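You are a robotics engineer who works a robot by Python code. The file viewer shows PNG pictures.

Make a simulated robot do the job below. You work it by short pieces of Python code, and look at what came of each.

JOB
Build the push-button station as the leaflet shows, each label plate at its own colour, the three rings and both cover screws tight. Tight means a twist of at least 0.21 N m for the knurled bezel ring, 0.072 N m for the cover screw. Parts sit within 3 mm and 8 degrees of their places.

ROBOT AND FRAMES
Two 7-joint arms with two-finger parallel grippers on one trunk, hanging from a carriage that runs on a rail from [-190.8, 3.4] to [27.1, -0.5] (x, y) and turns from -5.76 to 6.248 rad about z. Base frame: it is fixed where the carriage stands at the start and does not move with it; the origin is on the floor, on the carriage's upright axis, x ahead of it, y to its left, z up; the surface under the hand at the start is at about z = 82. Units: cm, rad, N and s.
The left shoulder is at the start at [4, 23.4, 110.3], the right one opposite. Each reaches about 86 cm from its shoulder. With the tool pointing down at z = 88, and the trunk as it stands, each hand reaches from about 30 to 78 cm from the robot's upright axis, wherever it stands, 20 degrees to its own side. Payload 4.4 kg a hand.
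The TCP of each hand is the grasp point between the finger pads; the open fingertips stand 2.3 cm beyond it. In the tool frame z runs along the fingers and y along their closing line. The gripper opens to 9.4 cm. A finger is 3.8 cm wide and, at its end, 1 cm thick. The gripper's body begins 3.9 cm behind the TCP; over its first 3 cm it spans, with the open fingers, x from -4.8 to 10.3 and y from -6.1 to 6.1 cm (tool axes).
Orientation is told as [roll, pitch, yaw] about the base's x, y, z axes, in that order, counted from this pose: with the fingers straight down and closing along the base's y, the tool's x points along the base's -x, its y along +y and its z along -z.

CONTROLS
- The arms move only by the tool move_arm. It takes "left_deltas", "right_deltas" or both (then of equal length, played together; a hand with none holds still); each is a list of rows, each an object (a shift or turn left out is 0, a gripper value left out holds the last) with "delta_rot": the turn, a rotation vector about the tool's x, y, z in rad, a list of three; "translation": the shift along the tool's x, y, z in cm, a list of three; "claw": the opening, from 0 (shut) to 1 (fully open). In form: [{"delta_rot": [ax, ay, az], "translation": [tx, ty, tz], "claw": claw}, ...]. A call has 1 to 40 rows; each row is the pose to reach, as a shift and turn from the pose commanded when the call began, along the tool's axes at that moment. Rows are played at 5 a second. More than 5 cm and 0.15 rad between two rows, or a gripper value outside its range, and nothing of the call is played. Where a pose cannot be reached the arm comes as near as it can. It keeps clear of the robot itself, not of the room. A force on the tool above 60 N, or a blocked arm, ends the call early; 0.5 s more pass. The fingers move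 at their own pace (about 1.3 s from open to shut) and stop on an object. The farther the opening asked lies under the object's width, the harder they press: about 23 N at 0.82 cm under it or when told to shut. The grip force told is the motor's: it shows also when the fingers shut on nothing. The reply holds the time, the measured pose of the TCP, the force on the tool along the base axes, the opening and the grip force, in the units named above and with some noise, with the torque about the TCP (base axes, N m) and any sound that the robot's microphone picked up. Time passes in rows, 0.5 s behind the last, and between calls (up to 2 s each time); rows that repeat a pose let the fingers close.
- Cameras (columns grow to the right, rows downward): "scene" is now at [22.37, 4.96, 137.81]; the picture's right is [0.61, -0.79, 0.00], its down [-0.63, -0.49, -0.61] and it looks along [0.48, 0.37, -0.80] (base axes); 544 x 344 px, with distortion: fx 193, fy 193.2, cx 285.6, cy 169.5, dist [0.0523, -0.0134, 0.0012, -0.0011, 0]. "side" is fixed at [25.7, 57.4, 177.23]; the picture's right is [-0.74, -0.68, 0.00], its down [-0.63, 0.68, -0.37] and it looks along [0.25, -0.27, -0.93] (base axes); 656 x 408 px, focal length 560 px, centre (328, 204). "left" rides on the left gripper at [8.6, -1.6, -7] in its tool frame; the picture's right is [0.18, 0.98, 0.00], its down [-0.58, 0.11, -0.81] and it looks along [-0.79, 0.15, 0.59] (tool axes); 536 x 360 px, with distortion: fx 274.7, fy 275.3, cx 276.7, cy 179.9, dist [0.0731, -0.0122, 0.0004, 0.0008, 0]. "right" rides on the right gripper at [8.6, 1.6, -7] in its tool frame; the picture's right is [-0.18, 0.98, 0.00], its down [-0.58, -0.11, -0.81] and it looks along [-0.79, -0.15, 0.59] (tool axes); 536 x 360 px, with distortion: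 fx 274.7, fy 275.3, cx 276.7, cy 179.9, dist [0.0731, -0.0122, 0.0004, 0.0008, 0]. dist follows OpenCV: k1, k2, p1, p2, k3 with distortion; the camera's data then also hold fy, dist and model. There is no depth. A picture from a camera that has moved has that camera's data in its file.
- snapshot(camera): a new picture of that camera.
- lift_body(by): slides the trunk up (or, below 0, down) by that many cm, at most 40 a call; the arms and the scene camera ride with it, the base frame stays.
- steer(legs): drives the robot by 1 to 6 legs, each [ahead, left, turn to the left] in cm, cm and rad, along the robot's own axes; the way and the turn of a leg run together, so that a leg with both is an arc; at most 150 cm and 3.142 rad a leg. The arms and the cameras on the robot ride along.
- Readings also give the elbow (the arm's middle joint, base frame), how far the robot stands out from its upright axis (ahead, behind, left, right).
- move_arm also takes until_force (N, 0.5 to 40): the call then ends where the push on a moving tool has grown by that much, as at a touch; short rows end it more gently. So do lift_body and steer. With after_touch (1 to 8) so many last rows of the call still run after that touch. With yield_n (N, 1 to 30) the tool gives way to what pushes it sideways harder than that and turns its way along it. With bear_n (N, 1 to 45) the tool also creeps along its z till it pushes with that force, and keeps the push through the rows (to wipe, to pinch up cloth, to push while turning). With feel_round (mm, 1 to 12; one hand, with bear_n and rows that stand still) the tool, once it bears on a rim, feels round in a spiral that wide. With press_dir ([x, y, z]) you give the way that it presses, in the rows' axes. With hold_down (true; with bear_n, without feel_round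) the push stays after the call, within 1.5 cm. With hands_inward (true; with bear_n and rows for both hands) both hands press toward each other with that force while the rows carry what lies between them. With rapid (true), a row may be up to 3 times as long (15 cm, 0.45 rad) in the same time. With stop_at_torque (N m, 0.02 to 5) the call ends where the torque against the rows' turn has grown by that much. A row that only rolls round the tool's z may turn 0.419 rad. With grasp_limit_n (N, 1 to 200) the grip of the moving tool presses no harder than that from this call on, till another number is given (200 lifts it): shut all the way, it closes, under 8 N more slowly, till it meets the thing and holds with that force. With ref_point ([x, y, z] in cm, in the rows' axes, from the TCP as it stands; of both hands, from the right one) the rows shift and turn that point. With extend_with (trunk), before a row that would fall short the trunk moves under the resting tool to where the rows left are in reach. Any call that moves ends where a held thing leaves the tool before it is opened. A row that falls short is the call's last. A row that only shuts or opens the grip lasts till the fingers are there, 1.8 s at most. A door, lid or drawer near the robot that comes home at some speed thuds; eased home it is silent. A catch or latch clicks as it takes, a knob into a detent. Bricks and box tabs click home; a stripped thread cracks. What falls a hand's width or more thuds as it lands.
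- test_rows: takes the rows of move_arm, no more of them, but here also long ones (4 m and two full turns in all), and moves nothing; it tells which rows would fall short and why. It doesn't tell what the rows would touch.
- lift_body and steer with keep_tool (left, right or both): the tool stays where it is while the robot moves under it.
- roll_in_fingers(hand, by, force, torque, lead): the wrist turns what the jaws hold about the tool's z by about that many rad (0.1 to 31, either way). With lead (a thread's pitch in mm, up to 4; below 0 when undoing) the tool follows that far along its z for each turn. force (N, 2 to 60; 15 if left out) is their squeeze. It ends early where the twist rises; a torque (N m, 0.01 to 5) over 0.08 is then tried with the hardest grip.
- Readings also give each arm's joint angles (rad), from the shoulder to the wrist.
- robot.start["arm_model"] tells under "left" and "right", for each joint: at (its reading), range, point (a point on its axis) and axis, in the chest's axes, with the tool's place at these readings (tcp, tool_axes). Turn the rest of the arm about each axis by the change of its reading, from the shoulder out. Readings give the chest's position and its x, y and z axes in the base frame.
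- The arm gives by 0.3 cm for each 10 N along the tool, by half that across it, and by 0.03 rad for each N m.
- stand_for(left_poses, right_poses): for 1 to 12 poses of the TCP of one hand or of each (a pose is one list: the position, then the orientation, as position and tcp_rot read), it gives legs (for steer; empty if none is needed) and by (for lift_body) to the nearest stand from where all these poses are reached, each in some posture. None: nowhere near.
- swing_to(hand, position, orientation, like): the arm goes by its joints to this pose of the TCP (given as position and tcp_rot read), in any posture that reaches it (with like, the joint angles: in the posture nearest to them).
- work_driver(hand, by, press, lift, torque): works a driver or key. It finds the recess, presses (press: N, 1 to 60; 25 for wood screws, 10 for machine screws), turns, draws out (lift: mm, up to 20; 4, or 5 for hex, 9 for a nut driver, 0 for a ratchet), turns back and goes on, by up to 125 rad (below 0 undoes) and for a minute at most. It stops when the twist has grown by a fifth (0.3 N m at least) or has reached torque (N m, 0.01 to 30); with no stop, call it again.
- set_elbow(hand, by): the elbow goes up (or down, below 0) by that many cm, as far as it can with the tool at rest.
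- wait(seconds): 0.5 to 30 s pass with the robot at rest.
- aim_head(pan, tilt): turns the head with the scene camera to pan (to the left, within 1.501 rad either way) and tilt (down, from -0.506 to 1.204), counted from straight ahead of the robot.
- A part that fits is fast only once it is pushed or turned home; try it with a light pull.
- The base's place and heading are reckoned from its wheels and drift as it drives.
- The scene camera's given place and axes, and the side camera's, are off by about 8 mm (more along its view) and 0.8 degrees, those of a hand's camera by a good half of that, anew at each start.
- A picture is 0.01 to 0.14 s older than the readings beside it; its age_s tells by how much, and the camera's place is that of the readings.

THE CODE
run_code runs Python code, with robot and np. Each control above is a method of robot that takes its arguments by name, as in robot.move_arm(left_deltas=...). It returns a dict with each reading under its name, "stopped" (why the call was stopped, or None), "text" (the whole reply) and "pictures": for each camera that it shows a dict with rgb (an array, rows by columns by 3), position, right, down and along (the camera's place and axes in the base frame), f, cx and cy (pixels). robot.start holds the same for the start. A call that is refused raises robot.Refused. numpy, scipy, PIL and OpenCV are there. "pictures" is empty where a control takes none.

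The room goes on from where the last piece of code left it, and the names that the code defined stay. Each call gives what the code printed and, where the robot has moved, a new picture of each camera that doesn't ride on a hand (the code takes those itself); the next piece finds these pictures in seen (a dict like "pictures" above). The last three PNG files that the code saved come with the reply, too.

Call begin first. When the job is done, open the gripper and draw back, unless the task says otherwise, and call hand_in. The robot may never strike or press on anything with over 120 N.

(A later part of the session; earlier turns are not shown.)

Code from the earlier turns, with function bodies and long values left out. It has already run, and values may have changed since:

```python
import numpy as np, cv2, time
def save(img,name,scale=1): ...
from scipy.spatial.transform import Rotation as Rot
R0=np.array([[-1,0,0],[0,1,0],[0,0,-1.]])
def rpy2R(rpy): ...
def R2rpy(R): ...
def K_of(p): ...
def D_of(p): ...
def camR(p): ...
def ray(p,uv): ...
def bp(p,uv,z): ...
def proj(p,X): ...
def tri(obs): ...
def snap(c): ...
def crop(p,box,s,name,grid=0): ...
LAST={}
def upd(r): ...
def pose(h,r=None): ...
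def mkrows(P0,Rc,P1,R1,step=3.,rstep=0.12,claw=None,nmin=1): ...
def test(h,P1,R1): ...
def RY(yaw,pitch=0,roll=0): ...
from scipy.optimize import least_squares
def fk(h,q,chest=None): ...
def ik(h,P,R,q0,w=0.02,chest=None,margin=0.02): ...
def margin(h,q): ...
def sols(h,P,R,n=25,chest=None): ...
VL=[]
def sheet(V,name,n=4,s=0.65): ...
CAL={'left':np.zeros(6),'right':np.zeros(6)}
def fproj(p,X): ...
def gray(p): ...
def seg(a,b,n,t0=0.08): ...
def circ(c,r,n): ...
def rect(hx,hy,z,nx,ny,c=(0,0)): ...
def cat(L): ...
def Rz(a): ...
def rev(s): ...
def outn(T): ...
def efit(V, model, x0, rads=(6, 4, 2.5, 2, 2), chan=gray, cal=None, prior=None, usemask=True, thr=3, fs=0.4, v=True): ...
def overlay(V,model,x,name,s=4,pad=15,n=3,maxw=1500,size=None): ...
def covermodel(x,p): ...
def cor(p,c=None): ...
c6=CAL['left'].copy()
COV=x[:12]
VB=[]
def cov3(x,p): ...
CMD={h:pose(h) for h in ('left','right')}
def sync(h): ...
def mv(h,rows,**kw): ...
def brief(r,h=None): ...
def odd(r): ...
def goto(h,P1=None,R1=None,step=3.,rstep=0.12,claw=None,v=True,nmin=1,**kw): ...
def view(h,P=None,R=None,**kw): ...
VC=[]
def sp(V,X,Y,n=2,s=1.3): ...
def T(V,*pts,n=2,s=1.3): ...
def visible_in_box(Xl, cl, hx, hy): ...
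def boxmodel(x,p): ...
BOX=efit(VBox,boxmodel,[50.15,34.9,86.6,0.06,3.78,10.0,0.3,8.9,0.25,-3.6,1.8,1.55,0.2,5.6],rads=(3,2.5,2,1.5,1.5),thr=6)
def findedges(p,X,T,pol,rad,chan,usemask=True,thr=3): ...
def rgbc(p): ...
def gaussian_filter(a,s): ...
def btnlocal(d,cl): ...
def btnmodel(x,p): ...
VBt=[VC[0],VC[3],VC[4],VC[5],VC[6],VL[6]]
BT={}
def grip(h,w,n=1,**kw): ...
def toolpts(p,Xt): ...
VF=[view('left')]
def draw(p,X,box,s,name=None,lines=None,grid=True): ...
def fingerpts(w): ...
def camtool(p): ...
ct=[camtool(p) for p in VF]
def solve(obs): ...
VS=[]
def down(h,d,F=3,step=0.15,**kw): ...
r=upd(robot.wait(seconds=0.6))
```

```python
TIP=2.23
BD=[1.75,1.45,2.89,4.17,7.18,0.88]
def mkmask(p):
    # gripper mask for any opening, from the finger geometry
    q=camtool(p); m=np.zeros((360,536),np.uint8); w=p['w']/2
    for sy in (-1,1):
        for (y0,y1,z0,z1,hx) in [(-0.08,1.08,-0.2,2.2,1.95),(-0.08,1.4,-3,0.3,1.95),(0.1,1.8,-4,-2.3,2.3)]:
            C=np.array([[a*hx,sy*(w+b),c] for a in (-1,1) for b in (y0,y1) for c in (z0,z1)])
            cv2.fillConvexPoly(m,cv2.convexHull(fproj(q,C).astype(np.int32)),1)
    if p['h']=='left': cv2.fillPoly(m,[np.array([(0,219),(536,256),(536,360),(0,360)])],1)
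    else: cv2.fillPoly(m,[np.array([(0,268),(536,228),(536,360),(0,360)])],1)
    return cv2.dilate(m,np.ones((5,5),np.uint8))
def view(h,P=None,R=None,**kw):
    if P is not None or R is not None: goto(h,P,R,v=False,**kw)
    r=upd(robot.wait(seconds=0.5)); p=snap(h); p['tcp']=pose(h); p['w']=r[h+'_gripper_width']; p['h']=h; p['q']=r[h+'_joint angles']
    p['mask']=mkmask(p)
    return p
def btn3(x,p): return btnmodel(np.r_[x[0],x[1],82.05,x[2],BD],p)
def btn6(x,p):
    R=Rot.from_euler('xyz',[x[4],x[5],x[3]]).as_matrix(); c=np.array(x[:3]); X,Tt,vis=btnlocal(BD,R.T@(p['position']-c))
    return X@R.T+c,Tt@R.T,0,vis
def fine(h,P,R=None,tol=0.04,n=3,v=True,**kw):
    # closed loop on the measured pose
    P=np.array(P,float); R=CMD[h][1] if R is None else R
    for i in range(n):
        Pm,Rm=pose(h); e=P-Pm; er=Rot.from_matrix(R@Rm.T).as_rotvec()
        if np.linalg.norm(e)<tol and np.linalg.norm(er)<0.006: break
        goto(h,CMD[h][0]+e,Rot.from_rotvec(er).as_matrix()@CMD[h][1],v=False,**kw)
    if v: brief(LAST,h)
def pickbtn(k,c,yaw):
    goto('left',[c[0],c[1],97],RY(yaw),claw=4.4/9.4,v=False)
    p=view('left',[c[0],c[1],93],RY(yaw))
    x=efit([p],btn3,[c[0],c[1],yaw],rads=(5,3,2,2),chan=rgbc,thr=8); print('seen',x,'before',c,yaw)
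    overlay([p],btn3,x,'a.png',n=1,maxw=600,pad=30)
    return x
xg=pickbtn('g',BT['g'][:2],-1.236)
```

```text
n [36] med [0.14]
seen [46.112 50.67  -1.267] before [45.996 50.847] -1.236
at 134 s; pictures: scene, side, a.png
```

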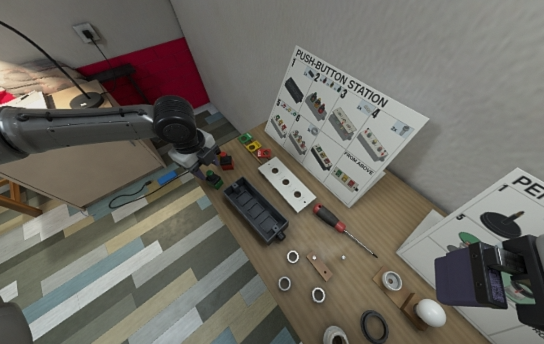

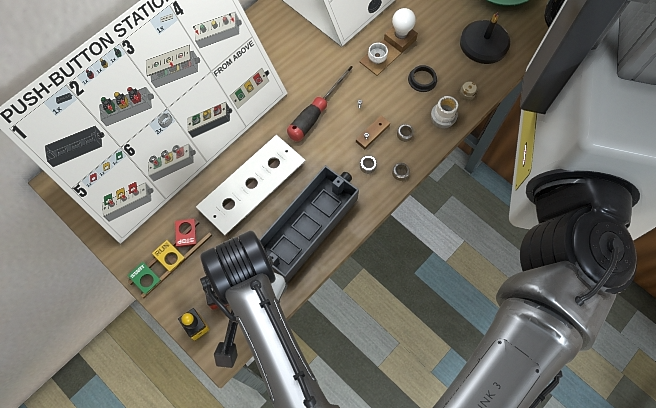

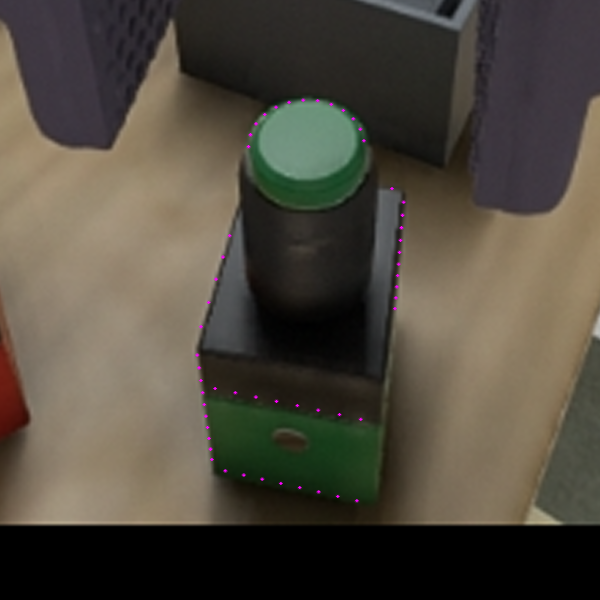

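```python
def graspbtn(x):
    R=RY(x[2]); P=np.array([x[0],x[1],88.9])
    goto('left',P,R,step=1,until_force=6,v=False); fine('left',P,R,n=2)
    r=grip('left',0); brief(r,'left')
    goto('left',P+[0,0,1],step=0.5,v=False); goto('left',P+[0,0,9],step=2)
    p=view('left')
    return p
def inhand(p,x0=None):
    P,R=p['tcp']; yaw=R2rpy(R)[2]
    x=efit([p],btn6,[P[0],P[1],P[2]-6.85,yaw,0,0],rads=(5,3,2,2),chan=rgbc,thr=8,prior=[.3,.3,.05,.1,.01,.01])
    Ro=Rot.from_euler('xyz',[x[4],x[5],x[3]]).as_matrix()
    t=R.T@(x[:3]-P); Rr=R.T@Ro
    print('in hand: base at',t,'rot',Rot.from_matrix(R0@Rr).as_euler('xyz'))
    return t,Rr,x
xg[:2]=(xg[:2]+BT['g'][:2])/2; xg[2]=-1.25
p=graspbtn(xg); t,Rr,x=inhand(p); overlay([p],btn6,x,'a.png',n=1,maxw=700,pad=30)
```

```text
left [45.93, 50.85, 88.91] [0.006, 0.001, -1.252] F [-0.6, 0.2, 0.4] T [-0.01, -0.01, 0.03] w 4.41 g 0.0
left [45.96, 50.84, 88.92] [0.008, 0.002, -1.246] F [-1.0, 0.2, 0.5] T [0.0, 0.0, 0.02] w 2.1 g 22.7
left [45.99, 50.7, 98.08] [0.009, 0.002, -1.246] F [1.3, -0.3, -0.8] T [-0.03, 0.01, 0.0] w 2.1 g 23.0
n [32] med [0.1]
in hand: base at [-0.212  0.133  6.858] rot [-0.002 -0.009  0.011]
at 141 s; pictures: scene, side, a.png
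```

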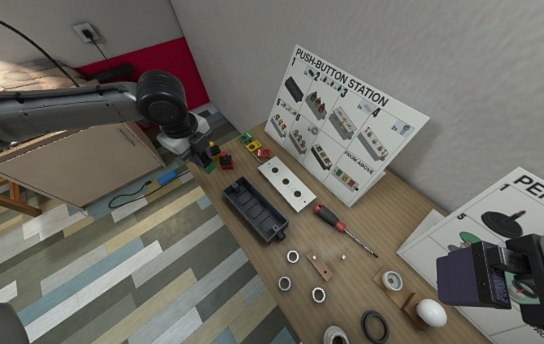

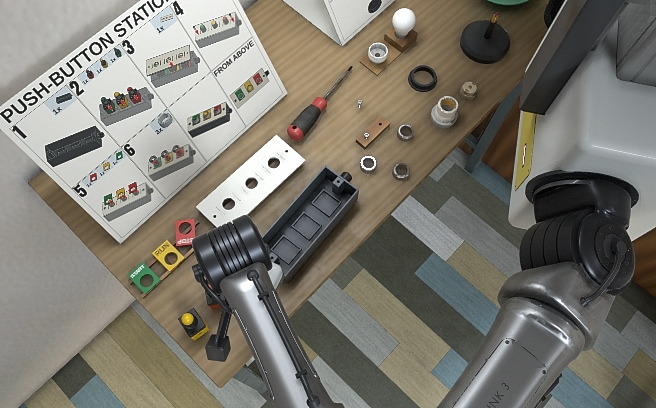

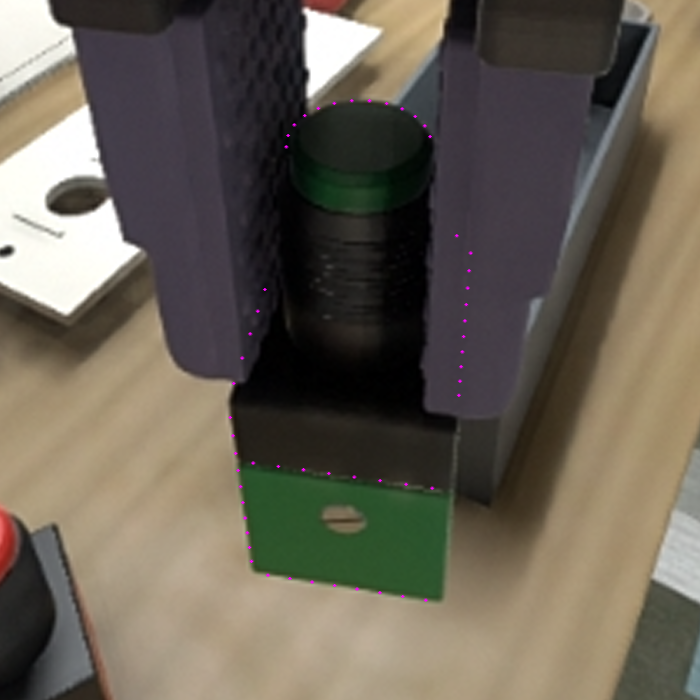

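```python
def boxpt(x,y,z=None):
    v=Rz(BOX[3])@np.array([x,y,0.])+[BOX[0],BOX[1],0]; v[2]=BOX[2] if z is None else z; return v
def hull_mask(p,X,d=3):
    m=np.zeros(p['rgb'].shape[:2],np.uint8); cv2.fillConvexPoly(m,cv2.convexHull(fproj(cor(p),X).astype(np.int32)),1)
    return cv2.dilate(m,np.ones((2*d+1,2*d+1),np.uint8))
def btnhull(c,R): return np.array([[a*1.75,b*1.5,z] for a in(-1,1) for b in(-1,1) for z in (0,4.2)]+[[a,b,7.2] for a in(-1,1) for b in(-1,1)])@R.T+c
def box3(x,p): return boxmodel(np.r_[x[0],x[1],BOX[2],x[2],BOX[4:]],p)
placed=[]
def seebox(p,t,Rr):
    P,R=p['tcp']; q=dict(p); m=p['mask']|hull_mask(p,btnhull(P+R@t,R@Rr))
    for k in placed: m=m|hull_mask(p,btnhull(boxpt(0,k*5.6,82.55),Rz(BOX[3])))
    q['mask']=m
    return efit([q],box3,[BOX[0],BOX[1],BOX[3]],rads=(4,3,2,1.5),thr=6)
def hoverbtn(slot,t,Rr,z=84.2):
    Rt=Rz(BOX[3])@Rr.T
    Rt=RY(R2rpy(Rt)[2])
    c=boxpt(0,slot*5.6,z); P=c-Rt@t
    goto('left',[P[0],P[1],98],Rt,v=False); goto('left',P,Rt,step=1,until_force=4,v=False); fine('left',P,Rt,n=2)
    p=view('left'); xb=seebox(p,t,Rr); print('box seen',xb,'model',BOX[[0,1,3]])
    Pm,Rm=p['tcp']; want=Rz(xb[2])@np.array([0,slot*5.6,0])+[xb[0],xb[1],0]; have=Pm+Rm@t
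    dyaw=xb[2]-Rot.from_matrix(Rm@Rr).as_euler('xyz')[2]
    print('offset',(want-have)[:2],'dyaw',dyaw)
    pc=cor(p); X,_,_,vis=box3(xb,pc); Xb,_,vb=btnlocal(BD,(Rm@Rr).T@(pc['position']-have))
    draw(p,np.vstack([X[vis],Xb[vb]@(Rm@Rr).T+have]),(60,0,480,230),3.2,'a.png')
    return (want-have)[:2],dyaw
e,dy=hoverbtn(1,t,Rr)
```

```text
left [49.67, 40.25, 91.01] [-0.005, -0.006, 0.044] F [-1.0, 0.0, -0.1] T [0.01, -0.01, 0.0] w 2.08 g 22.6
n [111] med [0.28]
box seen [50.065 34.938  0.051] model [50.145 34.911  0.057]
offset [-0.108  0.162] dyaw -0.0037400913451558354
at 148 s; pictures: scene, side, a.png
```

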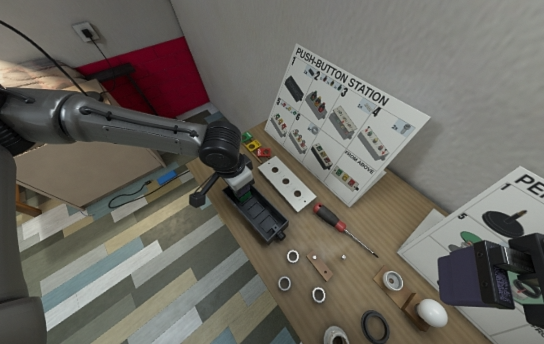

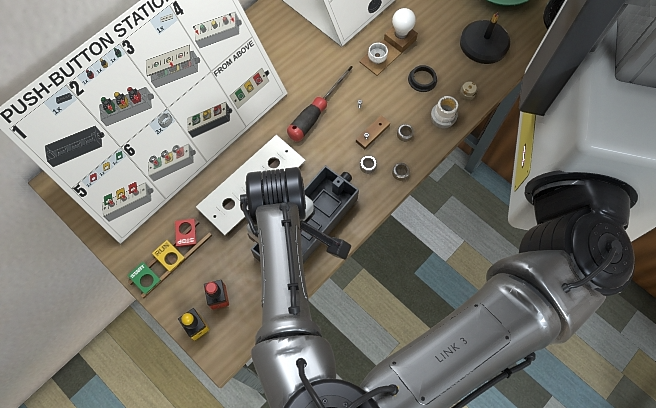

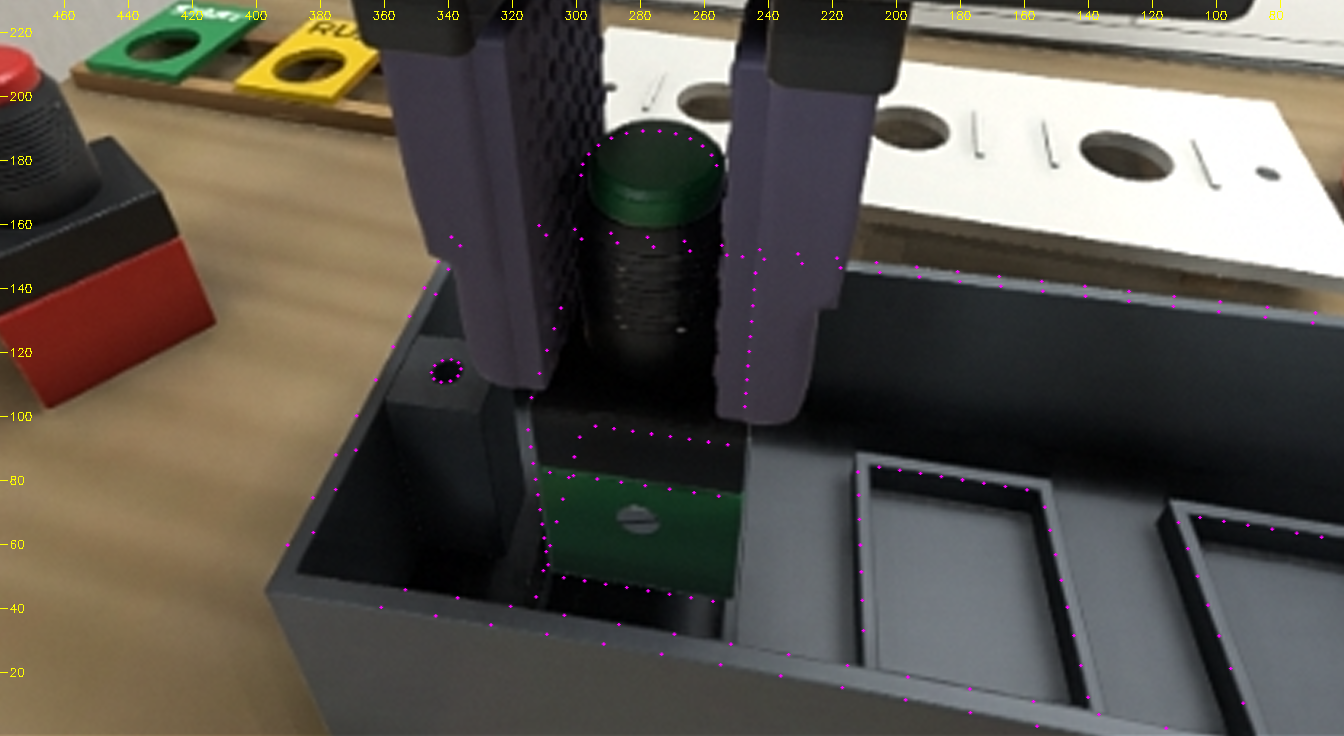

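```python
p2=view('left')
for q in (p,p2): c=camtool(q); print(c['position'],c['along'],c['right'],q['w'])
t2,Rr2,x2=inhand(p2)
save(np.hstack([draw(q,None,(200,20,360,250),4) for q in (p,p2)]),'a.png')
```

```text
[ 8.668 -1.429 -7.027] [-0.786  0.144  0.601] [ 0.173  0.985 -0.01 ] 2.1
[ 8.711 -1.472 -7.254] [-0.786  0.142  0.601] [ 0.171  0.985 -0.009] 2.08
n [12] med [0.16]
in hand: base at [ 0.251 -0.166  6.85 ] rot [ 0.006  0.008 -0.091]
at 149 s; pictures: scene, side, a.png
```

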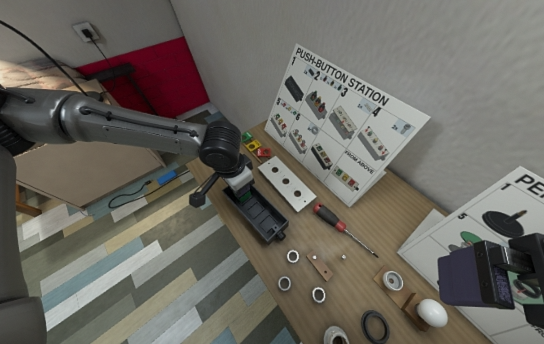

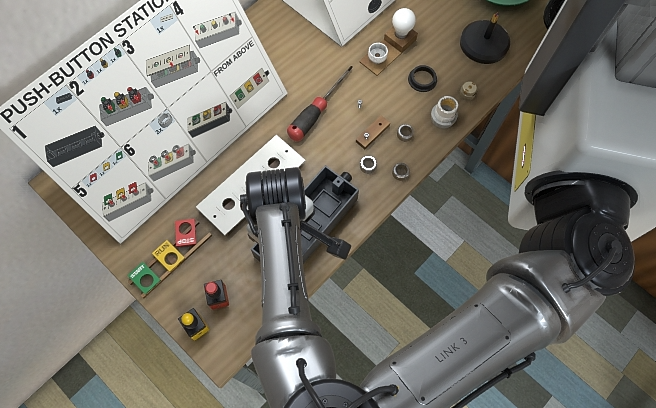

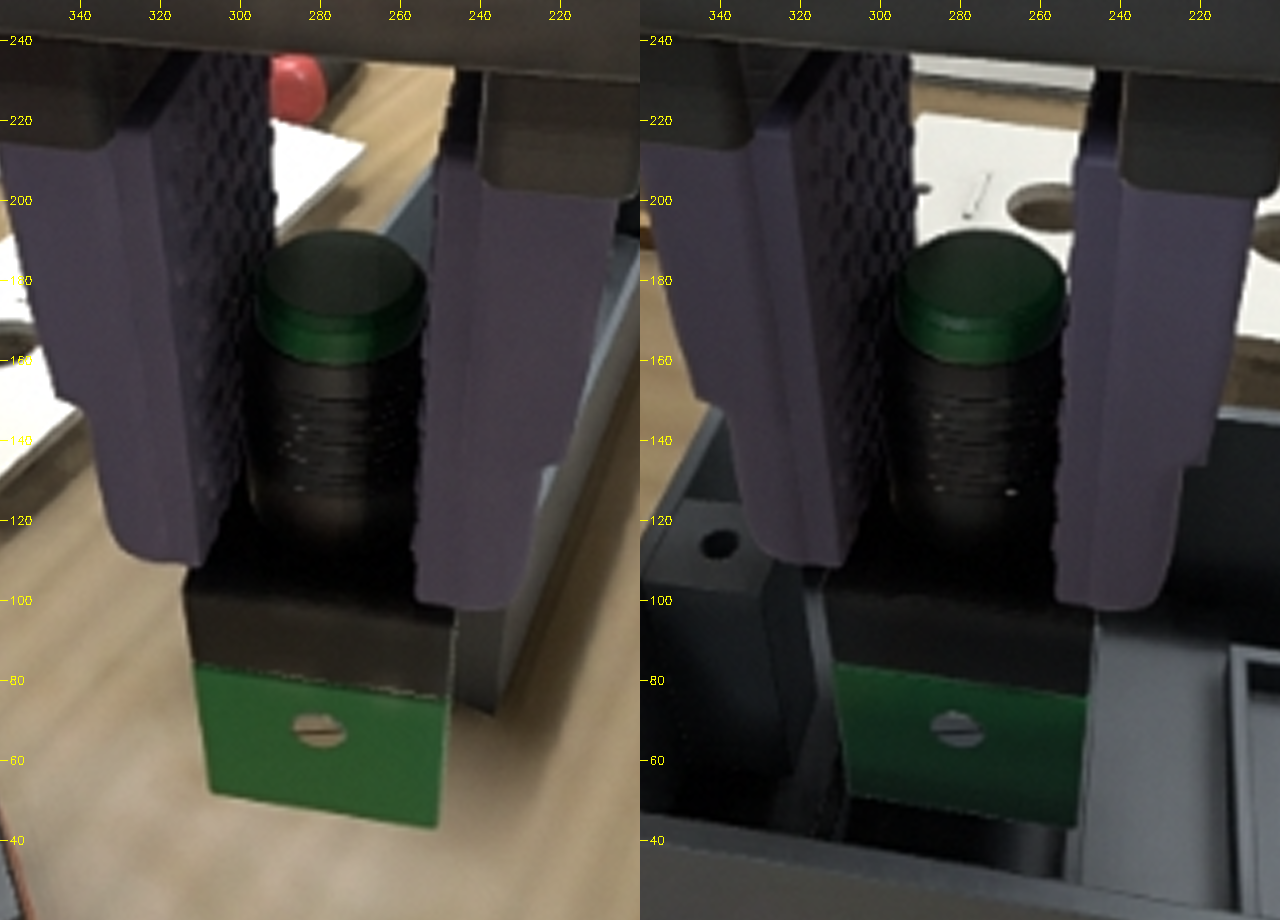

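```python
ALL=VL+VB+VC+VF+VS+[p,p2]
for q in ALL:
    P,R=q['tcp']; print((R.T@(q['position']-P)), Rot.from_matrix(R.T@camR(q)).as_rotvec(), P, R2rpy(R).round(1), q['age_s'])
```

```text
[ 8.7   -1.691 -7.118] [-0.778 -0.646  1.277] [50.07 37.97 99.97] [-0.   0.4 -0. ] 0.087
[ 8.658 -1.682 -6.959] [-0.778 -0.647  1.277] [53.98 41.82 97.21] [ 0. -0.  0.] 0.087
[ 8.524 -1.691 -7.033] [-0.778 -0.646  1.275] [53.74 32.91 98.04] [-0.   0.1  0.6] 0.104
[ 8.642 -1.725 -7.013] [-0.78  -0.647  1.274] [54.03 36.14 97.88] [0.  0.1 1.2] 0.104
[ 8.665 -1.439 -7.054] [-0.777 -0.646  1.275] [ 56.24  37.97 100.09] [0.  0.1 1.7] 0.088
[ 8.675 -1.707 -7.08 ] [-0.778 -0.645  1.274] [51.93 43.99 98.84] [-0.   0.3  0.5] 0.088
[ 8.558 -1.448 -7.091] [-0.778 -0.646  1.274] [49.87 51.74 98.12] [-0.   0.3  0. ] 0.105
[ 8.502 -1.661 -7.014] [-0.779 -0.648  1.277] [54.01 46.27 98.1 ] [ 0.   0.1 -0.6] 0.105
[ 8.621 -1.744 -6.981] [-0.778 -0.647  1.279] [56.06 44.   98.92] [ 0.   0.1 -1.2] 0.106
[ 8.688 -1.559 -7.164] [-0.778 -0.648  1.274] [57.   43.83 99.72] [ 0.   0.1 -1.7] 0.089
[ 8.676 -1.604 -7.081] [-0.777 -0.647  1.276] [ 54.09  39.99 106.27] [-0.   0.3 -0.5] 0.106
[ 8.545 -1.58  -7.166] [-0.78  -0.645  1.276] [ 51.9   40.03 105.96] [ 0.2 -0.   0.1] 0.09
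[ 8.697 -1.722 -7.125] [-0.778 -0.646  1.274] [ 52.02  38.08 101.91] [-0.2  0.1  0.1] 0.09
[ 8.658 -1.627 -6.95 ] [-0.779 -0.649  1.276] [55.19 38.11 99.08] [-0.   0.1  0. ] 0.107
[ 8.61  -1.661 -7.055] [-0.78  -0.645  1.274] [55.05 37.93 98.9 ] [-0.   0.1  0. ] 0.108
[ 8.572 -1.763 -7.197] [-0.777 -0.645  1.278] [54.88 37.94 98.84] [0.  0.1 0. ] 0.108
[ 8.566 -1.625 -7.083] [-0.779 -0.645  1.278] [55.01 37.96 98.71] [-0.   0.2  0. ] 0.108
[ 8.539 -1.632 -7.145] [-0.78  -0.646  1.276] [55.05 38.07 98.79] [ 0.   0.2 -0. ] 0.108
[ 8.636 -1.674 -7.177] [-0.781 -0.646  1.277] [55.1  38.06 99.09] [-0.   0.1  0. ] 0.109
[ 8.643 -1.483 -7.016] [-0.776 -0.646  1.275] [55.07 37.86 99.15] [0.  0.2 0. ] 0.092
[ 8.615 -1.563 -7.045] [-0.78  -0.647  1.275] [55.08 37.93 98.92] [ 0.   0.1 -0. ] 0.109
[ 8.677 -1.708 -7.04 ] [-0.779 -0.647  1.276] [48.14 36.14 96.12] [-0.   0.3  0. ] 0.093
[ 8.636 -1.709 -6.963] [-0.779 -0.648  1.272] [48.99 30.27 97.14] [0.  0.2 1. ] 0.11
[ 8.577 -1.626 -7.014] [-0.778 -0.644  1.276] [51.05 42.   97.02] [-0.   0.2 -1.3] 0.094
[ 8.56  -1.627 -7.005] [-0.781 -0.648  1.277] [49.96 55.12 96.96] [-0.   0.3 -1. ] 0.111
[ 8.681 -1.618 -6.941] [-0.781 -0.645  1.278] [46.96 54.96 96.08] [-0.   0.3  0. ] 0.111
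[ 8.558 -1.666 -7.071] [-0.777 -0.645  1.277] [47.8  50.06 96.99] [0.  0.3 0.9] 0.095
[ 8.6   -1.774 -7.08 ] [-0.778 -0.649  1.274] [50.8  51.96 96.96] [0.  0.3 1.6] 0.095
[ 8.637 -1.698 -7.094] [-0.777 -0.649  1.28 ] [45.94 51.11 98.01] [-0.  -0.   0.3] 0.112
[ 8.657 -1.685 -7.087] [-0.778 -0.65   1.279] [45.95 51.1  98.  ] [-0.   0.   0.3] 0.106
[ 8.657 -1.685 -7.087] [-0.778 -0.651  1.279] [45.95 51.1  98.  ] [-0.   0.   0.3] 0.116
[ 8.704 -1.592 -6.913] [-0.778 -0.645  1.276] [52.15 23.96 96.98] [-0.   0.2 -0.6] 0.097
[ 8.654 -1.516 -6.936] [-0.78  -0.647  1.274] [51.93 18.89 95.09] [ 0.   0.3 -1.3] 0.114
[ 8.7   -1.581 -7.03 ] [-0.781 -0.646  1.274] [53.94 17.04 95.05] [-0.   0.2 -0. ] 0.114
[ 8.628 -1.689 -7.096] [-0.777 -0.645  1.276] [55.94 15.97 95.11] [0.  0.2 0.9] 0.098
[ 8.424 -1.609 -6.806] [-0.78  -0.645  1.276] [46.01 50.76 98.01] [ 0.   0.  -1.2] 0.101
[ 8.467 -1.652 -7.033] [-0.778 -0.646  1.277] [49.64 40.26 91.01] [-0. -0.  0.] 0.095
at 149 s; pictures: none, as the robot has not moved
```

```python
MT={};MR={}
MT['left']=np.mean([q['tcp'][1].T@(q['position']-q['tcp'][0]) for q in ALL],0)
MR['left']=Rot.from_matrix([q['tcp'][1].T@camR(q) for q in ALL]).mean().as_matrix()
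print(MT['left'])
def blend(q,a):
    q=dict(q); q.pop('Rc',None); P,R=q['tcp']; h=q['h']
    q['position']=(1-a)*np.array(q['position'])+a*(P+R@MT[h])
    Rc=Rot.from_matrix([camR(q),R@MR[h]]).mean([1-a+1e-9,a+1e-9]).as_matrix(); q['right'],q['down'],q['along']=Rc.T
    return q
for a in (0,0.5,1):
    V=[blend(q,a) for q in VL+VB]
    CAL['left']=c6.copy()
    x=efit(V,covermodel,COV,rads=(3,2,2),cal='left',thr=12,v=False); CAL['left']=x[12:]
    cv=x[:12]
    f3=lambda y,p: covermodel(np.r_[y[0],y[1],cv[2],y[2],cv[4:]],p)
    E=np.array([efit([q],f3,[cv[0],cv[1],cv[3]],rads=(3,2),thr=12,v=False) for q in V])
    print(a,x,'\n  scatter',E[:13].std(0),E[13:].std(0))
CAL['left']=c6.copy()
```

```text
[ 8.616 -1.641 -7.047]
0 [62.77  35.766 84.077 -0.025  3.82  10.021  5.607  1.121  8.904  0.252  0.003  0.003  0.043 -0.126 -0.39   0.005 -0.001  0.012] 
  scatter [0.066 0.048 0.001] [0.056 0.052 0.001]
0.5 [62.768 35.789 83.882 -0.027  3.817 10.032  5.615  1.121  8.916  0.251  0.002 -0.002  0.079 -0.245 -0.314  0.004 -0.001  0.012] 
  scatter [0.029 0.052 0.001] [0.028 0.043 0.001]
1 [62.767 35.775 83.669 -0.027  3.825 10.056  5.625  1.123  8.933  0.248  0.001 -0.002  0.025 -0.354 -0.245  0.005  0.001  0.012] 
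  scatter [0.057 0.085 0.001] [0.036 0.06  0.002]
at 149 s; pictures: none, as the robot has not moved
```

```python
from scipy.sparse import lil_matrix
def mkcam(p,c,d=None):
    # blended tool pose, then mount; d: per-view correction of the tool pose
    h=p['h']
    if 'tb' not in p:
        P,R=p['tcp']; U,_,Vt=np.linalg.svd(camR(p)); R2=U@Vt@MR[h].T
        Rb=Rot.from_matrix([R,R2]).mean().as_matrix()
        Cb=(np.array(p['position'])+P+R@MT[h])/2
        p['tb']=(Cb-Rb@MT[h],Rb)
    P,R=p['tb']
    if d is not None: P=P+d[:3]; R=Rot.from_rotvec(d[3:6]).as_matrix()@R
    q=dict(p); q['position']=P+R@(MT[h]+c[:3]); Rn=R@MR[h]@Rot.from_rotvec(c[3:6]).as_matrix()
    q['right'],q['down'],q['along']=Rn.T; q['done']=True; q['tb']=(P,R)
    return q
def cor(p,c=None):
    if p.get('h') not in CAL or p.get('done'): return p
    return mkcam(p,CAL[p['h']] if c is None else c)
def camtool(p):
    h=p['h']; c=CAL[h]; q=dict(p); q['position']=MT[h]+c[:3]; q['right'],q['down'],q['along']=(MR[h]@Rot.from_rotvec(c[3:6]).as_matrix()).T; q['done']=True
    return q
def toolpts(p,Xt):
    P,R=cor(p)['tb']; return np.array(Xt,float)@R.T+P
def joint(V,h,model,x0,prior,rads=(3,2,1.5),sig=(0.04,0.0015),pw=1.0,thr=8,chan=gray,cprior=(0.5,0.015)):
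    nx=len(x0); x=np.r_[x0,CAL[h],np.zeros(6*len(V))]; CH=[gaussian_filter(chan(p),0.5) for p in V]
    S=np.r_[[sig[0]]*3,[sig[1]]*3]; CP=np.r_[[cprior[0]]*3,[cprior[1]]*3]
    cams=lambda x:[mkcam(p,x[nx:nx+6],x[nx+6+6*i:nx+12+6*i]) for i,p in enumerate(V)]
    for rad in rads:
        obs=[]
        for p,ch in zip(cams(x),CH):
            X,T_,pol,vis=model(x[:nx],p); e,n,ok,gm=findedges(p,X,T_,pol,rad,ch,True,thr); ok&=vis
            r0=((fproj(p,X)-e)*n).sum(1); obs.append([e,n,ok,np.ones(ok.sum())])
        def res(x,raw=False):
            X=model(x[:nx],cams0[0])[0]
            o=[((fproj(p,X[ok])-e[ok])*n[ok]).sum(1) for p,(e,n,ok,w) in zip(cams(x),obs)]
            if raw: return o
            return np.concatenate([a*ob[3]/pw for a,ob in zip(o,obs)]+[x[nx+6:]/np.tile(S,len(V)),(x[:nx]-x0)/prior,x[nx:nx+6]/CP])
        cams0=cams(x); N=sum(ob[2].sum() for ob in obs); Sp=lil_matrix((N+len(x),len(x))); k=0
        for i,ob in enumerate(obs):
            m=ob[2].sum(); Sp[k:k+m,:nx+6]=1; Sp[k:k+m,nx+6+6*i:nx+12+6*i]=1; k+=m
        for j in range(6*len(V)): Sp[N+j,nx+6+j]=1
        for j in range(nx+6): Sp[N+6*len(V)+j,j]=1
        from scipy.optimize._numdiff import approx_derivative
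        for it in range(4):
            for a,ob in zip(res(x,True),obs): ob[3]=1/np.sqrt(1+(a/(rad/4))**2)
            J=approx_derivative(res,x,method='2-point',abs_step=1e-5,sparsity=Sp).toarray(); H=J.T@J
            x=x-np.linalg.solve(H,J.T@res(x))
    print('med',[round(float(np.median(np.abs(a))),2) for a in res(x,True) if len(a)])
    sd=np.sqrt(np.diag(np.linalg.inv(H)))
    print('x',x[:nx],'\ncal',x[nx:nx+6],'+-',sd[nx:nx+6],'\nview rms',x[nx+6:].reshape(-1,6).std(0))
    return x[:nx],x[nx:nx+6]
def both(x,p):
    a=covermodel(np.r_[x[:10],0,0],p); b=boxmodel(x[10:],p)
    return np.vstack([a[0],b[0]]),np.vstack([a[1],b[1]]),np.r_[np.ones(len(a[0])),b[2]],np.r_[a[3],b[3]]
CAL['left']=np.array([0.3,0.05,-0.05,0.005,-0.001,0.012])
t0=time.time()
x0=np.r_[62.77,35.79,83.95,-0.027,3.8,10.0,5.6,1.12,8.9,0.25,BOX]; x0[10+13]=5.6; x0[10+7]=8.9
pr=np.full(len(x0),1.); pr[[6,8,17,23]]=0.01
xx,cl=joint(VL+VB[:4]+VC[:3]+VS,'left',both,x0,pr,rads=(4,3,2,1.5)); print(time.time()-t0, MT['left']+cl[:3])
```

```text
med [0.06, 0.06, 0.08, 0.08, 0.09, 0.08, 0.07, 0.08, 0.1, 0.09, 0.08, 0.06, 0.08, 0.09, 0.1, 0.06, 0.1, 0.08, 0.06, 0.08, 0.08, 0.22, 0.07, 0.14]
x [62.784 35.849 83.846 -0.02   3.816 10.011  5.599  1.12   8.898  0.253 50.132 34.864 86.528  0.066  3.517  9.707  0.     8.898  0.243 -3.458  1.876  1.575
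  0.185  5.597] 
cal [ 0.369 -0.057  0.084  0.005  0.004  0.007] +- [0.026 0.024 0.084 0.001 0.001 0.001] 
view rms [0.026 0.03  0.021 0.001 0.    0.   ]
10.41550874710083 [ 8.985 -1.698 -6.963]
at 149 s; pictures: none, as the robot has not moved
```

```python
def boxmodel(x,p):
    cx,cy,z,yaw,hx,hy,wt,sp_,rs,pz,phx,phy,pw,pit=x
    R=Rz(yaw); c=np.array([cx,cy,z]); cl=R.T@(p['position']-c)
    Xo,To=rect(hx,hy,0,10,24); vo=((cl-Xo)*outn(To)).sum(1)<0
    Xi,Ti=rev(rect(hx-wt,hy-wt,0,10,24)); vi=(np.abs(Xi[:,0])>1.2)&(((cl-Xi)*outn(Ti)).sum(1)>0)
    Xh,Th=cat([rev(circ([0,k*sp_,0],rs,10)) for k in (-1,1)])
    Xp,Tp=cat([rev(rect(phx,phy,pz,8,8,(0,k*pit))) for k in (-1,0,1)]+[rect(phx+pw,phy+pw,pz,8,8,(0,k*pit)) for k in (-1,0,1)])
    vp=visible_in_box(Xp,cl,hx-wt,hy-wt)&(((cl-Xp)*outn(Tp)).sum(1)>0)
    X=np.vstack([Xo,Xi,Xh,Xp]);Tt=np.vstack([To,Ti,Th,Tp])
    pol=np.r_[np.zeros(len(Xo)),np.ones(len(Xi)+len(Xh)+len(Xp))]
    return X@R.T+c,Tt@R.T,pol,np.r_[vo,vi,np.ones(len(Xh),bool),vp]
CAL['left']=cl; x0=xx.copy(); x0[14:17]=[3.8,10,0.3]; pr[14:17]=0.03
xx,cl=joint(VL+VB[:4]+VC[:3]+VS,'left',both,x0,pr,rads=(2,1.5,1.5)); CAL['left']=cl; print(MT['left']+cl[:3])
COV=np.r_[xx[:10],0,0]; BOX=xx[10:]
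ct=[camtool(q) for q in VF]
print('far',solve([(0,1,(356,172)),(1,1,(306.5,165)),(0,-1,(171.5,150))])[0])
print('near',solve([(0,1,(390.5,120.5)),(1,1,(329.5,111.5)),(0,-1,(159,85)),(1,-1,(232,96)),(2,1,(281,104))])[0])
for k in 'gry':
    x0=BT[k].copy()
    if x0[4]<x0[5]: x0[3]-=np.pi/2; x0[4],x0[5]=x0[5],x0[4]
    x0[7]=4.17
    BT[k]=efit(VBt,btnmodel,x0,rads=(3,2,2),chan=rgbc,thr=8); print(k,BT[k])
```

```text
med [0.06, 0.07, 0.08, 0.08, 0.1, 0.08, 0.06, 0.08, 0.1, 0.09, 0.1, 0.06, 0.07, 0.09, 0.11, 0.06, 0.1, 0.08, 0.06, 0.08, 0.09, 0.21, 0.07, 0.16]
x [62.784 35.849 83.849 -0.02   3.816 10.01   5.599  1.12   8.896  0.252 50.134 34.863 86.531  0.066  3.793  9.987  0.278  8.897  0.243 -3.46   1.875  1.574
  0.187  5.597] 
cal [ 0.368 -0.06   0.082  0.005  0.004  0.007] +- [0.027 0.025 0.085 0.001 0.001 0.001] 
view rms [0.025 0.029 0.02  0.001 0.    0.   ]
[ 8.985 -1.701 -6.965]
far [-1.54  -0.084  2.095 -0.004]
near [ 2.041 -0.122  2.08  -0.012]
n [66, 43, 46, 66, 66, 29] med [0.66, 0.42, 0.13, 0.47, 0.19, 0.71]
g [45.907 50.733 81.803 -1.23   1.794  1.464  2.907  4.238  6.867  1.032]
n [40, 54, 64, 60, 72, 68] med [0.48, 0.46, 0.19, 0.27, 0.25, 0.46]
r [52.54  54.133 81.896 -0.582  1.796  1.482  2.813  4.099  7.217  0.843]
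n [43, 55, 69, 66, 65, 61] med [0.55, 0.18, 0.16, 0.42, 0.22, 0.47]
y [51.708 60.046 81.833 -0.181  1.775  1.502  2.883  4.129  7.249  0.834]
at 149 s; pictures: none, as the robot has not moved
```

```python
BD=[1.8,1.5,2.88,4.15,7.2,0.87]; ZT=81.86
def btn3(x,p): return btnmodel(np.r_[x[0],x[1],ZT,x[2],BD],p)
def frontmodel(x,p):
    R=Rot.from_euler('xyz',[x[4],x[5],x[3]]).as_matrix(); c=np.array(x[:3]); hx,hy,h1,h2,h3,rc=BD
    L=[seg([-hx,-hy,0],[-hx,hy,0],16),seg([-hx,-hy,h1],[-hx,hy,h1],16),seg([-hx,-hy,0],[-hx,-hy,h1],12),seg([-hx,hy,0],[-hx,hy,h1],12)]
    X,Tt=cat(L); return X@R.T+c,Tt@R.T,0,np.ones(len(X),bool)
def inhand(p,zg):
    P,R=cor(p)['tb']; yaw=R2rpy(R)[2]; Ro=R@R0; eu=Rot.from_matrix(Ro).as_euler('xyz'); c=P+R@[0,0,zg-ZT]
    x=efit([p],frontmodel,[*c,eu[2],eu[0],eu[1]],rads=(5,3,2,1.5),chan=rgbc,thr=8,prior=[.5,.5,.02,.1,.003,.003])
    Ro=Rot.from_euler('xyz',[x[4],x[5],x[3]]).as_matrix()
    t=R.T@(x[:3]-P); Rr=R.T@Ro
    print('in hand: base at',t,'rot',Rot.from_matrix(R0@Rr).as_euler('xyz'))
    return t,Rr,x
def seebox(p,t,Rr):
    P,R=cor(p)['tb']; q=dict(p); m=p['mask']|hull_mask(p,btnhull(P+R@t,R@Rr))
    for k in placed: m=m|hull_mask(p,btnhull(boxpt(0,k*5.6,82.4),Rz(BOX[3])))
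    q['mask']=m
    return efit([q],box3,[BOX[0],BOX[1],BOX[3]],rads=(4,3,2,1.5),thr=6)
def btnoffset(slot,t,Rr,pic=True):
    p=view('left'); xb=seebox(p,t,Rr); print('box seen',xb,'model',BOX[[0,1,3]])
    Pm,Rm=cor(p)['tb']; want=Rz(xb[2])@np.array([0,slot*5.6,0])+[xb[0],xb[1],0]; have=Pm+Rm@t
    dyaw=xb[2]-Rot.from_matrix(Rm@Rr).as_euler('xyz')[2]
    print('offset',(want-have)[:2],'dyaw',round(dyaw,3),'base z',have[2])
    if pic:
        pc=cor(p); X,_,_,vis=box3(xb,pc); Xb=frontmodel(np.zeros(6),pc)[0]
        draw(p,np.vstack([X[vis],Xb@(Rm@Rr).T+have]),(100,0,440,170),3.5,'a.png')
    return (want-have)[:2],dyaw
for q in (p,p2): q.pop('tb',None); q['mask']=mkmask(q)
t,Rr,x=inhand(p,88.92); t2,Rr2,x2=inhand(p2,88.92)
e,dy=btnoffset(1,t,Rr)
```

```text
n [56] med [0.23]
in hand: base at [-0.16  -0.052  7.064] rot [ 0.    -0.042  0.013]
n [49] med [0.1]
in hand: base at [-0.097 -0.013  7.063] rot [ 0.    -0.     0.025]
n [93] med [0.28]
box seen [50.006 34.817  0.064] model [50.134 34.863  0.066]
offset [-0.27   0.228] dyaw 0.008 base z 83.93778661730217
at 149 s; pictures: scene, side, a.png
```

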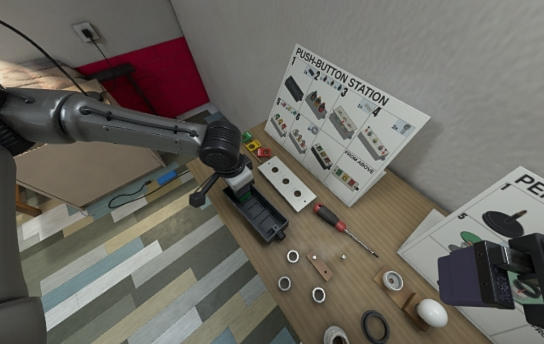

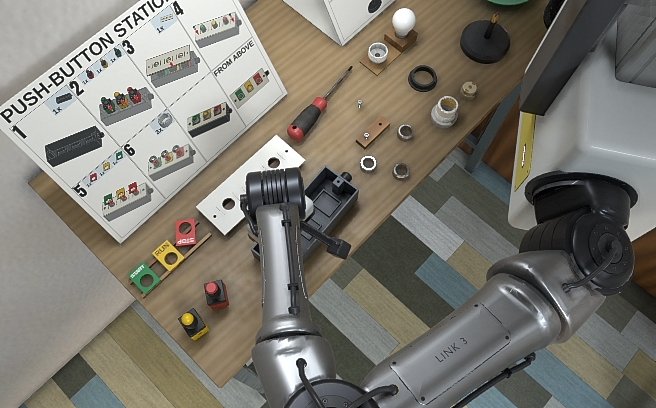

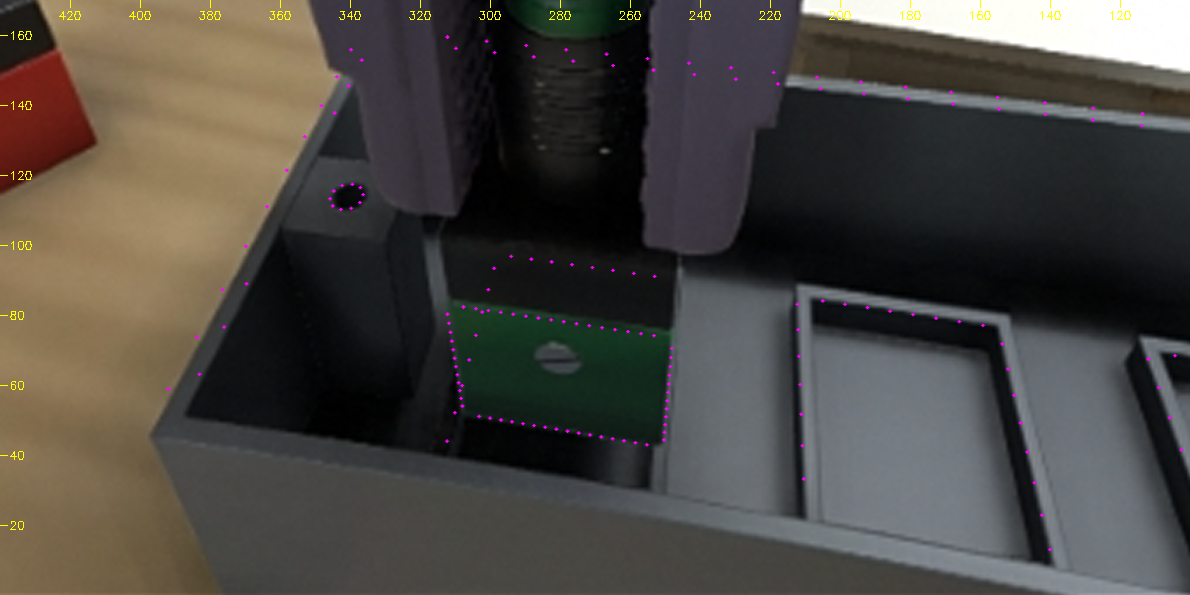

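```python
def frontmodel(x,p):
    R=Rot.from_euler('xyz',[x[4],x[5],x[3]]).as_matrix(); c=np.array(x[:3]); hx,hy,h1,h2,h3,rc=BD
    L=[seg([-hx,-hy,0],[-hx,hy,0],16),seg([-hx,-hy,h1],[-hx,hy,h1],16),seg([-hx,-hy,0],[-hx,-hy,h1],12),seg([-hx,hy,0],[-hx,hy,h1],12)]
    X,Tt=cat(L); return X@R.T+c,Tt@R.T,0,np.ones(len(X),bool)
def front_t(x,p):
    # in the tool frame: x,y,yaw,h1,hy,z
    R=R0@Rz(x[2]); c=np.array([x[0],x[1],x[5]]); hx=1.8; hy=x[4]; h1=x[3]
    L=[seg([-hx,-hy,0],[-hx,hy,0],16),seg([-hx,-hy,h1],[-hx,hy,h1],16),seg([-hx,-hy,0],[-hx,-hy,h1],12),seg([-hx,hy,0],[-hx,hy,h1],12)]
    X,Tt=cat(L); return X@R.T+c,Tt@R.T,0,np.ones(len(X),bool)
def inhand(p,zg,hy=None):
    z=zg-ZT; f=lambda y,q: front_t(np.r_[y,z],q)
    x=efit([camtool(p)],f,[-0.1,-0.05,0,3.0,1.5],rads=(5,3,2,1.5),chan=rgbc,thr=8); print('in hand x,y,yaw,h1,hy',x,'z',z)
    return np.array([x[0],x[1],z]),R0@Rz(x[2])
t,Rr=inhand(p,88.92); inhand(p2,88.92); inhand(p,88.82)
e,dy=btnoffset(1,t,Rr,False)
```

```text
n [55] med [0.1]
in hand x,y,yaw,h1,hy [-0.118 -0.037  0.018  2.679  1.481] z 7.060000000000002
n [49] med [0.09]
in hand x,y,yaw,h1,hy [-0.097 -0.01   0.029  2.874  1.492] z 7.060000000000002
n [55] med [0.1]
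in hand x,y,yaw,h1,hy [-0.066 -0.049  0.018  2.659  1.47 ] z 6.959999999999994
n [93] med [0.3]
box seen [50.008 34.817  0.064] model [50.134 34.863  0.066]
offset [-0.225  0.215] dyaw 0.003 base z 83.94103230948193
at 150 s; pictures: scene, side
```

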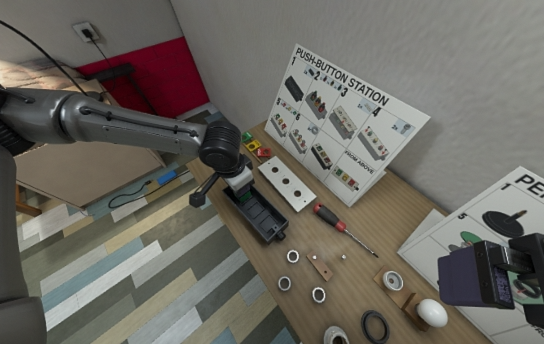

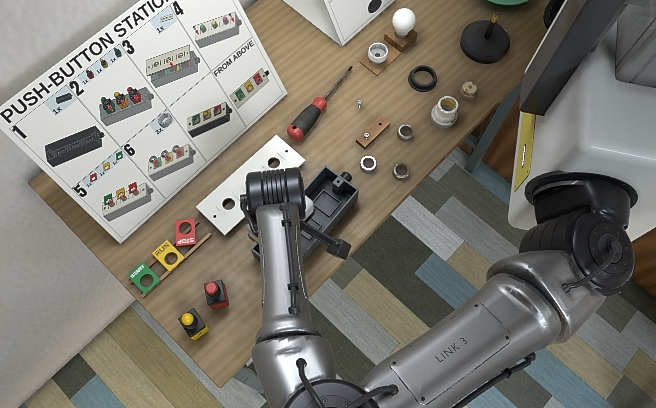

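```python
def box4(x,p): return boxmodel(np.r_[x[0],x[1],x[3],x[2],BOX[4:]],p)
def seebox(p,t,Rr):
    P,R=cor(p)['tb']; q=dict(p); m=p['mask']|hull_mask(p,btnhull(P+R@t,R@Rr))
    for k in placed: m=m|hull_mask(p,btnhull(boxpt(0,k*5.6,82.4),Rz(BOX[3])))
    q['mask']=m
    return efit([q],box4,[BOX[0],BOX[1],BOX[3],BOX[2]],rads=(4,3,2,1.5),thr=6,v=False)
def btnoffset(slot,t,Rr,pic=False):
    p=view('left'); xb=seebox(p,t,Rr)
    Pm,Rm=cor(p)['tb']; want=Rz(xb[2])@np.array([0,slot*5.6,0])+[xb[0],xb[1],0]; have=Pm+Rm@t
    dyaw=xb[2]-Rot.from_matrix(Rm@Rr).as_euler('xyz')[2]; hz=have[2]-(xb[3]+BOX[9])
    print('box',xb,'offset',(want-have)[:2],'dyaw',round(dyaw,3),'over rim',round(hz,2))
    if pic:
        pc=cor(p); X,_,_,vis=box4(xb,pc); Xb=frontmodel(np.zeros(6),pc)[0]
        draw(p,np.vstack([X[vis],Xb@(Rm@Rr).T+have]),(100,0,440,170),3.5,'a.png')
    return (want-have)[:2],dyaw,hz
def nudge(h,d,dyaw=0,**kw):
    P,R=CMD[h]; return goto(h,P+np.array(d,float),Rz(dyaw)@R,v=False,**kw)
def servo_btn(slot,t,Rr,n=6):
    for i in range(n):
        e,dy,hz=btnoffset(slot,t,Rr)
        if np.abs(e).max()<0.04 and abs(dy)<0.01 and hz<0.45: return True
        g=1 if i==0 else 0.8
        nudge('left',[g*e[0],g*e[1],(0.28-hz)*g],dy*g,step=0.3)
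    return False
t=np.array([-0.11,-0.03,7.06]); Rr=R0@Rz(0.02)
print(servo_btn(1,t,Rr))
r=down('left',1.2,3,0.08)
btnoffset(1,t,Rr,True); brief(LAST,'left')
```

```text
box [50.091 34.798  0.065 86.453] offset [-0.138  0.189] dyaw 0.001 over rim 0.95
box [50.123 34.77   0.065 86.449] offset [-0.014 -0.038] dyaw 0.001 over rim 0.26
True
left [49.75, 40.47, 89.27] [-0.005, -0.006, 0.044] F [-0.4, -0.7, 1.9] T [0.0, 0.03, 0.01] w 2.08 g 23.1
box [50.115 34.836  0.067 86.493] offset [-0.081 -0.003] dyaw 0.003 over rim -0.78
left [49.74, 40.48, 89.26] [-0.005, -0.006, 0.044] F [0.5, -0.5, 1.9] T [-0.02, 0.01, -0.01] w 2.08 g 23.1
at 156 s; pictures: scene, side, a.png
```

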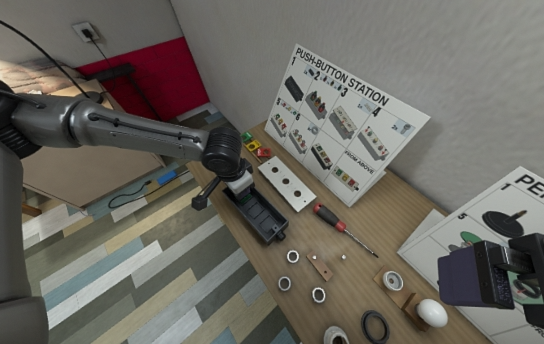

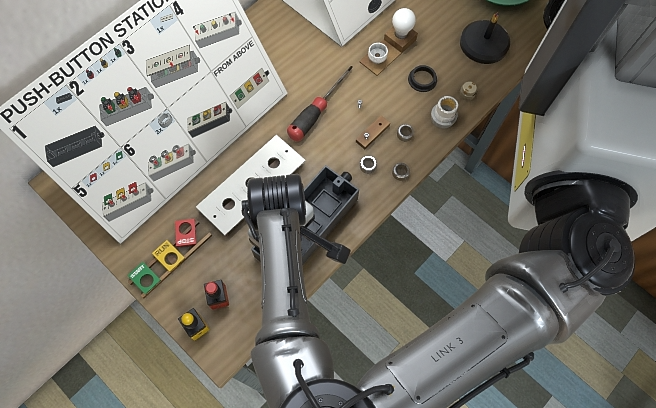

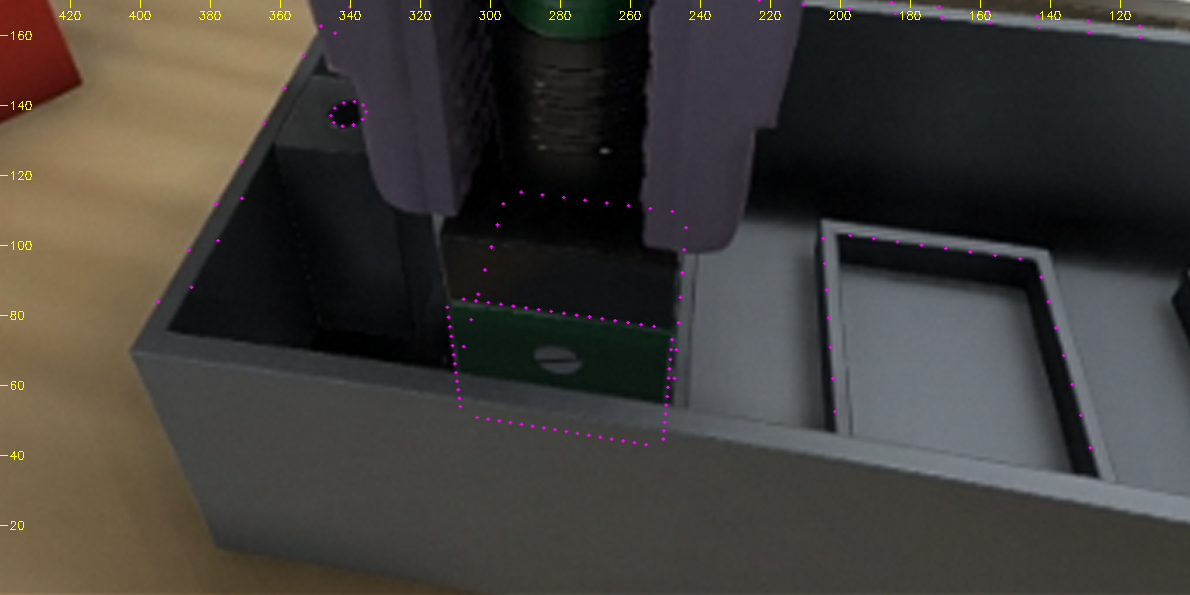

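```python
r=down('left',0.5,5,0.06)
def release(h,w,up=8):
    r=grip(h,w); nudge(h,[0,0,1],step=0.5); nudge(h,[0,0,up-1],step=2); brief(LAST,h)
release('left',3.4,9); placed=[1]
xy=pickbtn('y',BT['y'][:2],BT['y'][3])
```

```text
left [49.72, 40.48, 89.26] [-0.005, -0.005, 0.044] F [-0.8, -0.3, 1.3] T [0.03, 0.04, 0.02] w 2.08 g 23.5
  stopped: stopped in row 5 (left hand): the force on the tool changed by as much as was asked; the commanded pose now lies on the row's line, as far along as the tool got | []
left [49.61, 40.36, 98.47] [-0.005, -0.006, 0.044] F [-0.3, 0.8, 0.0] T [-0.01, 0.01, -0.02] w 3.39 g 0.1
n [55] med [0.21]
seen [51.676 60.004 -0.18 ] before [51.708 60.046] -0.18073396669661929
at 163 s; pictures: scene, side, a.png
```

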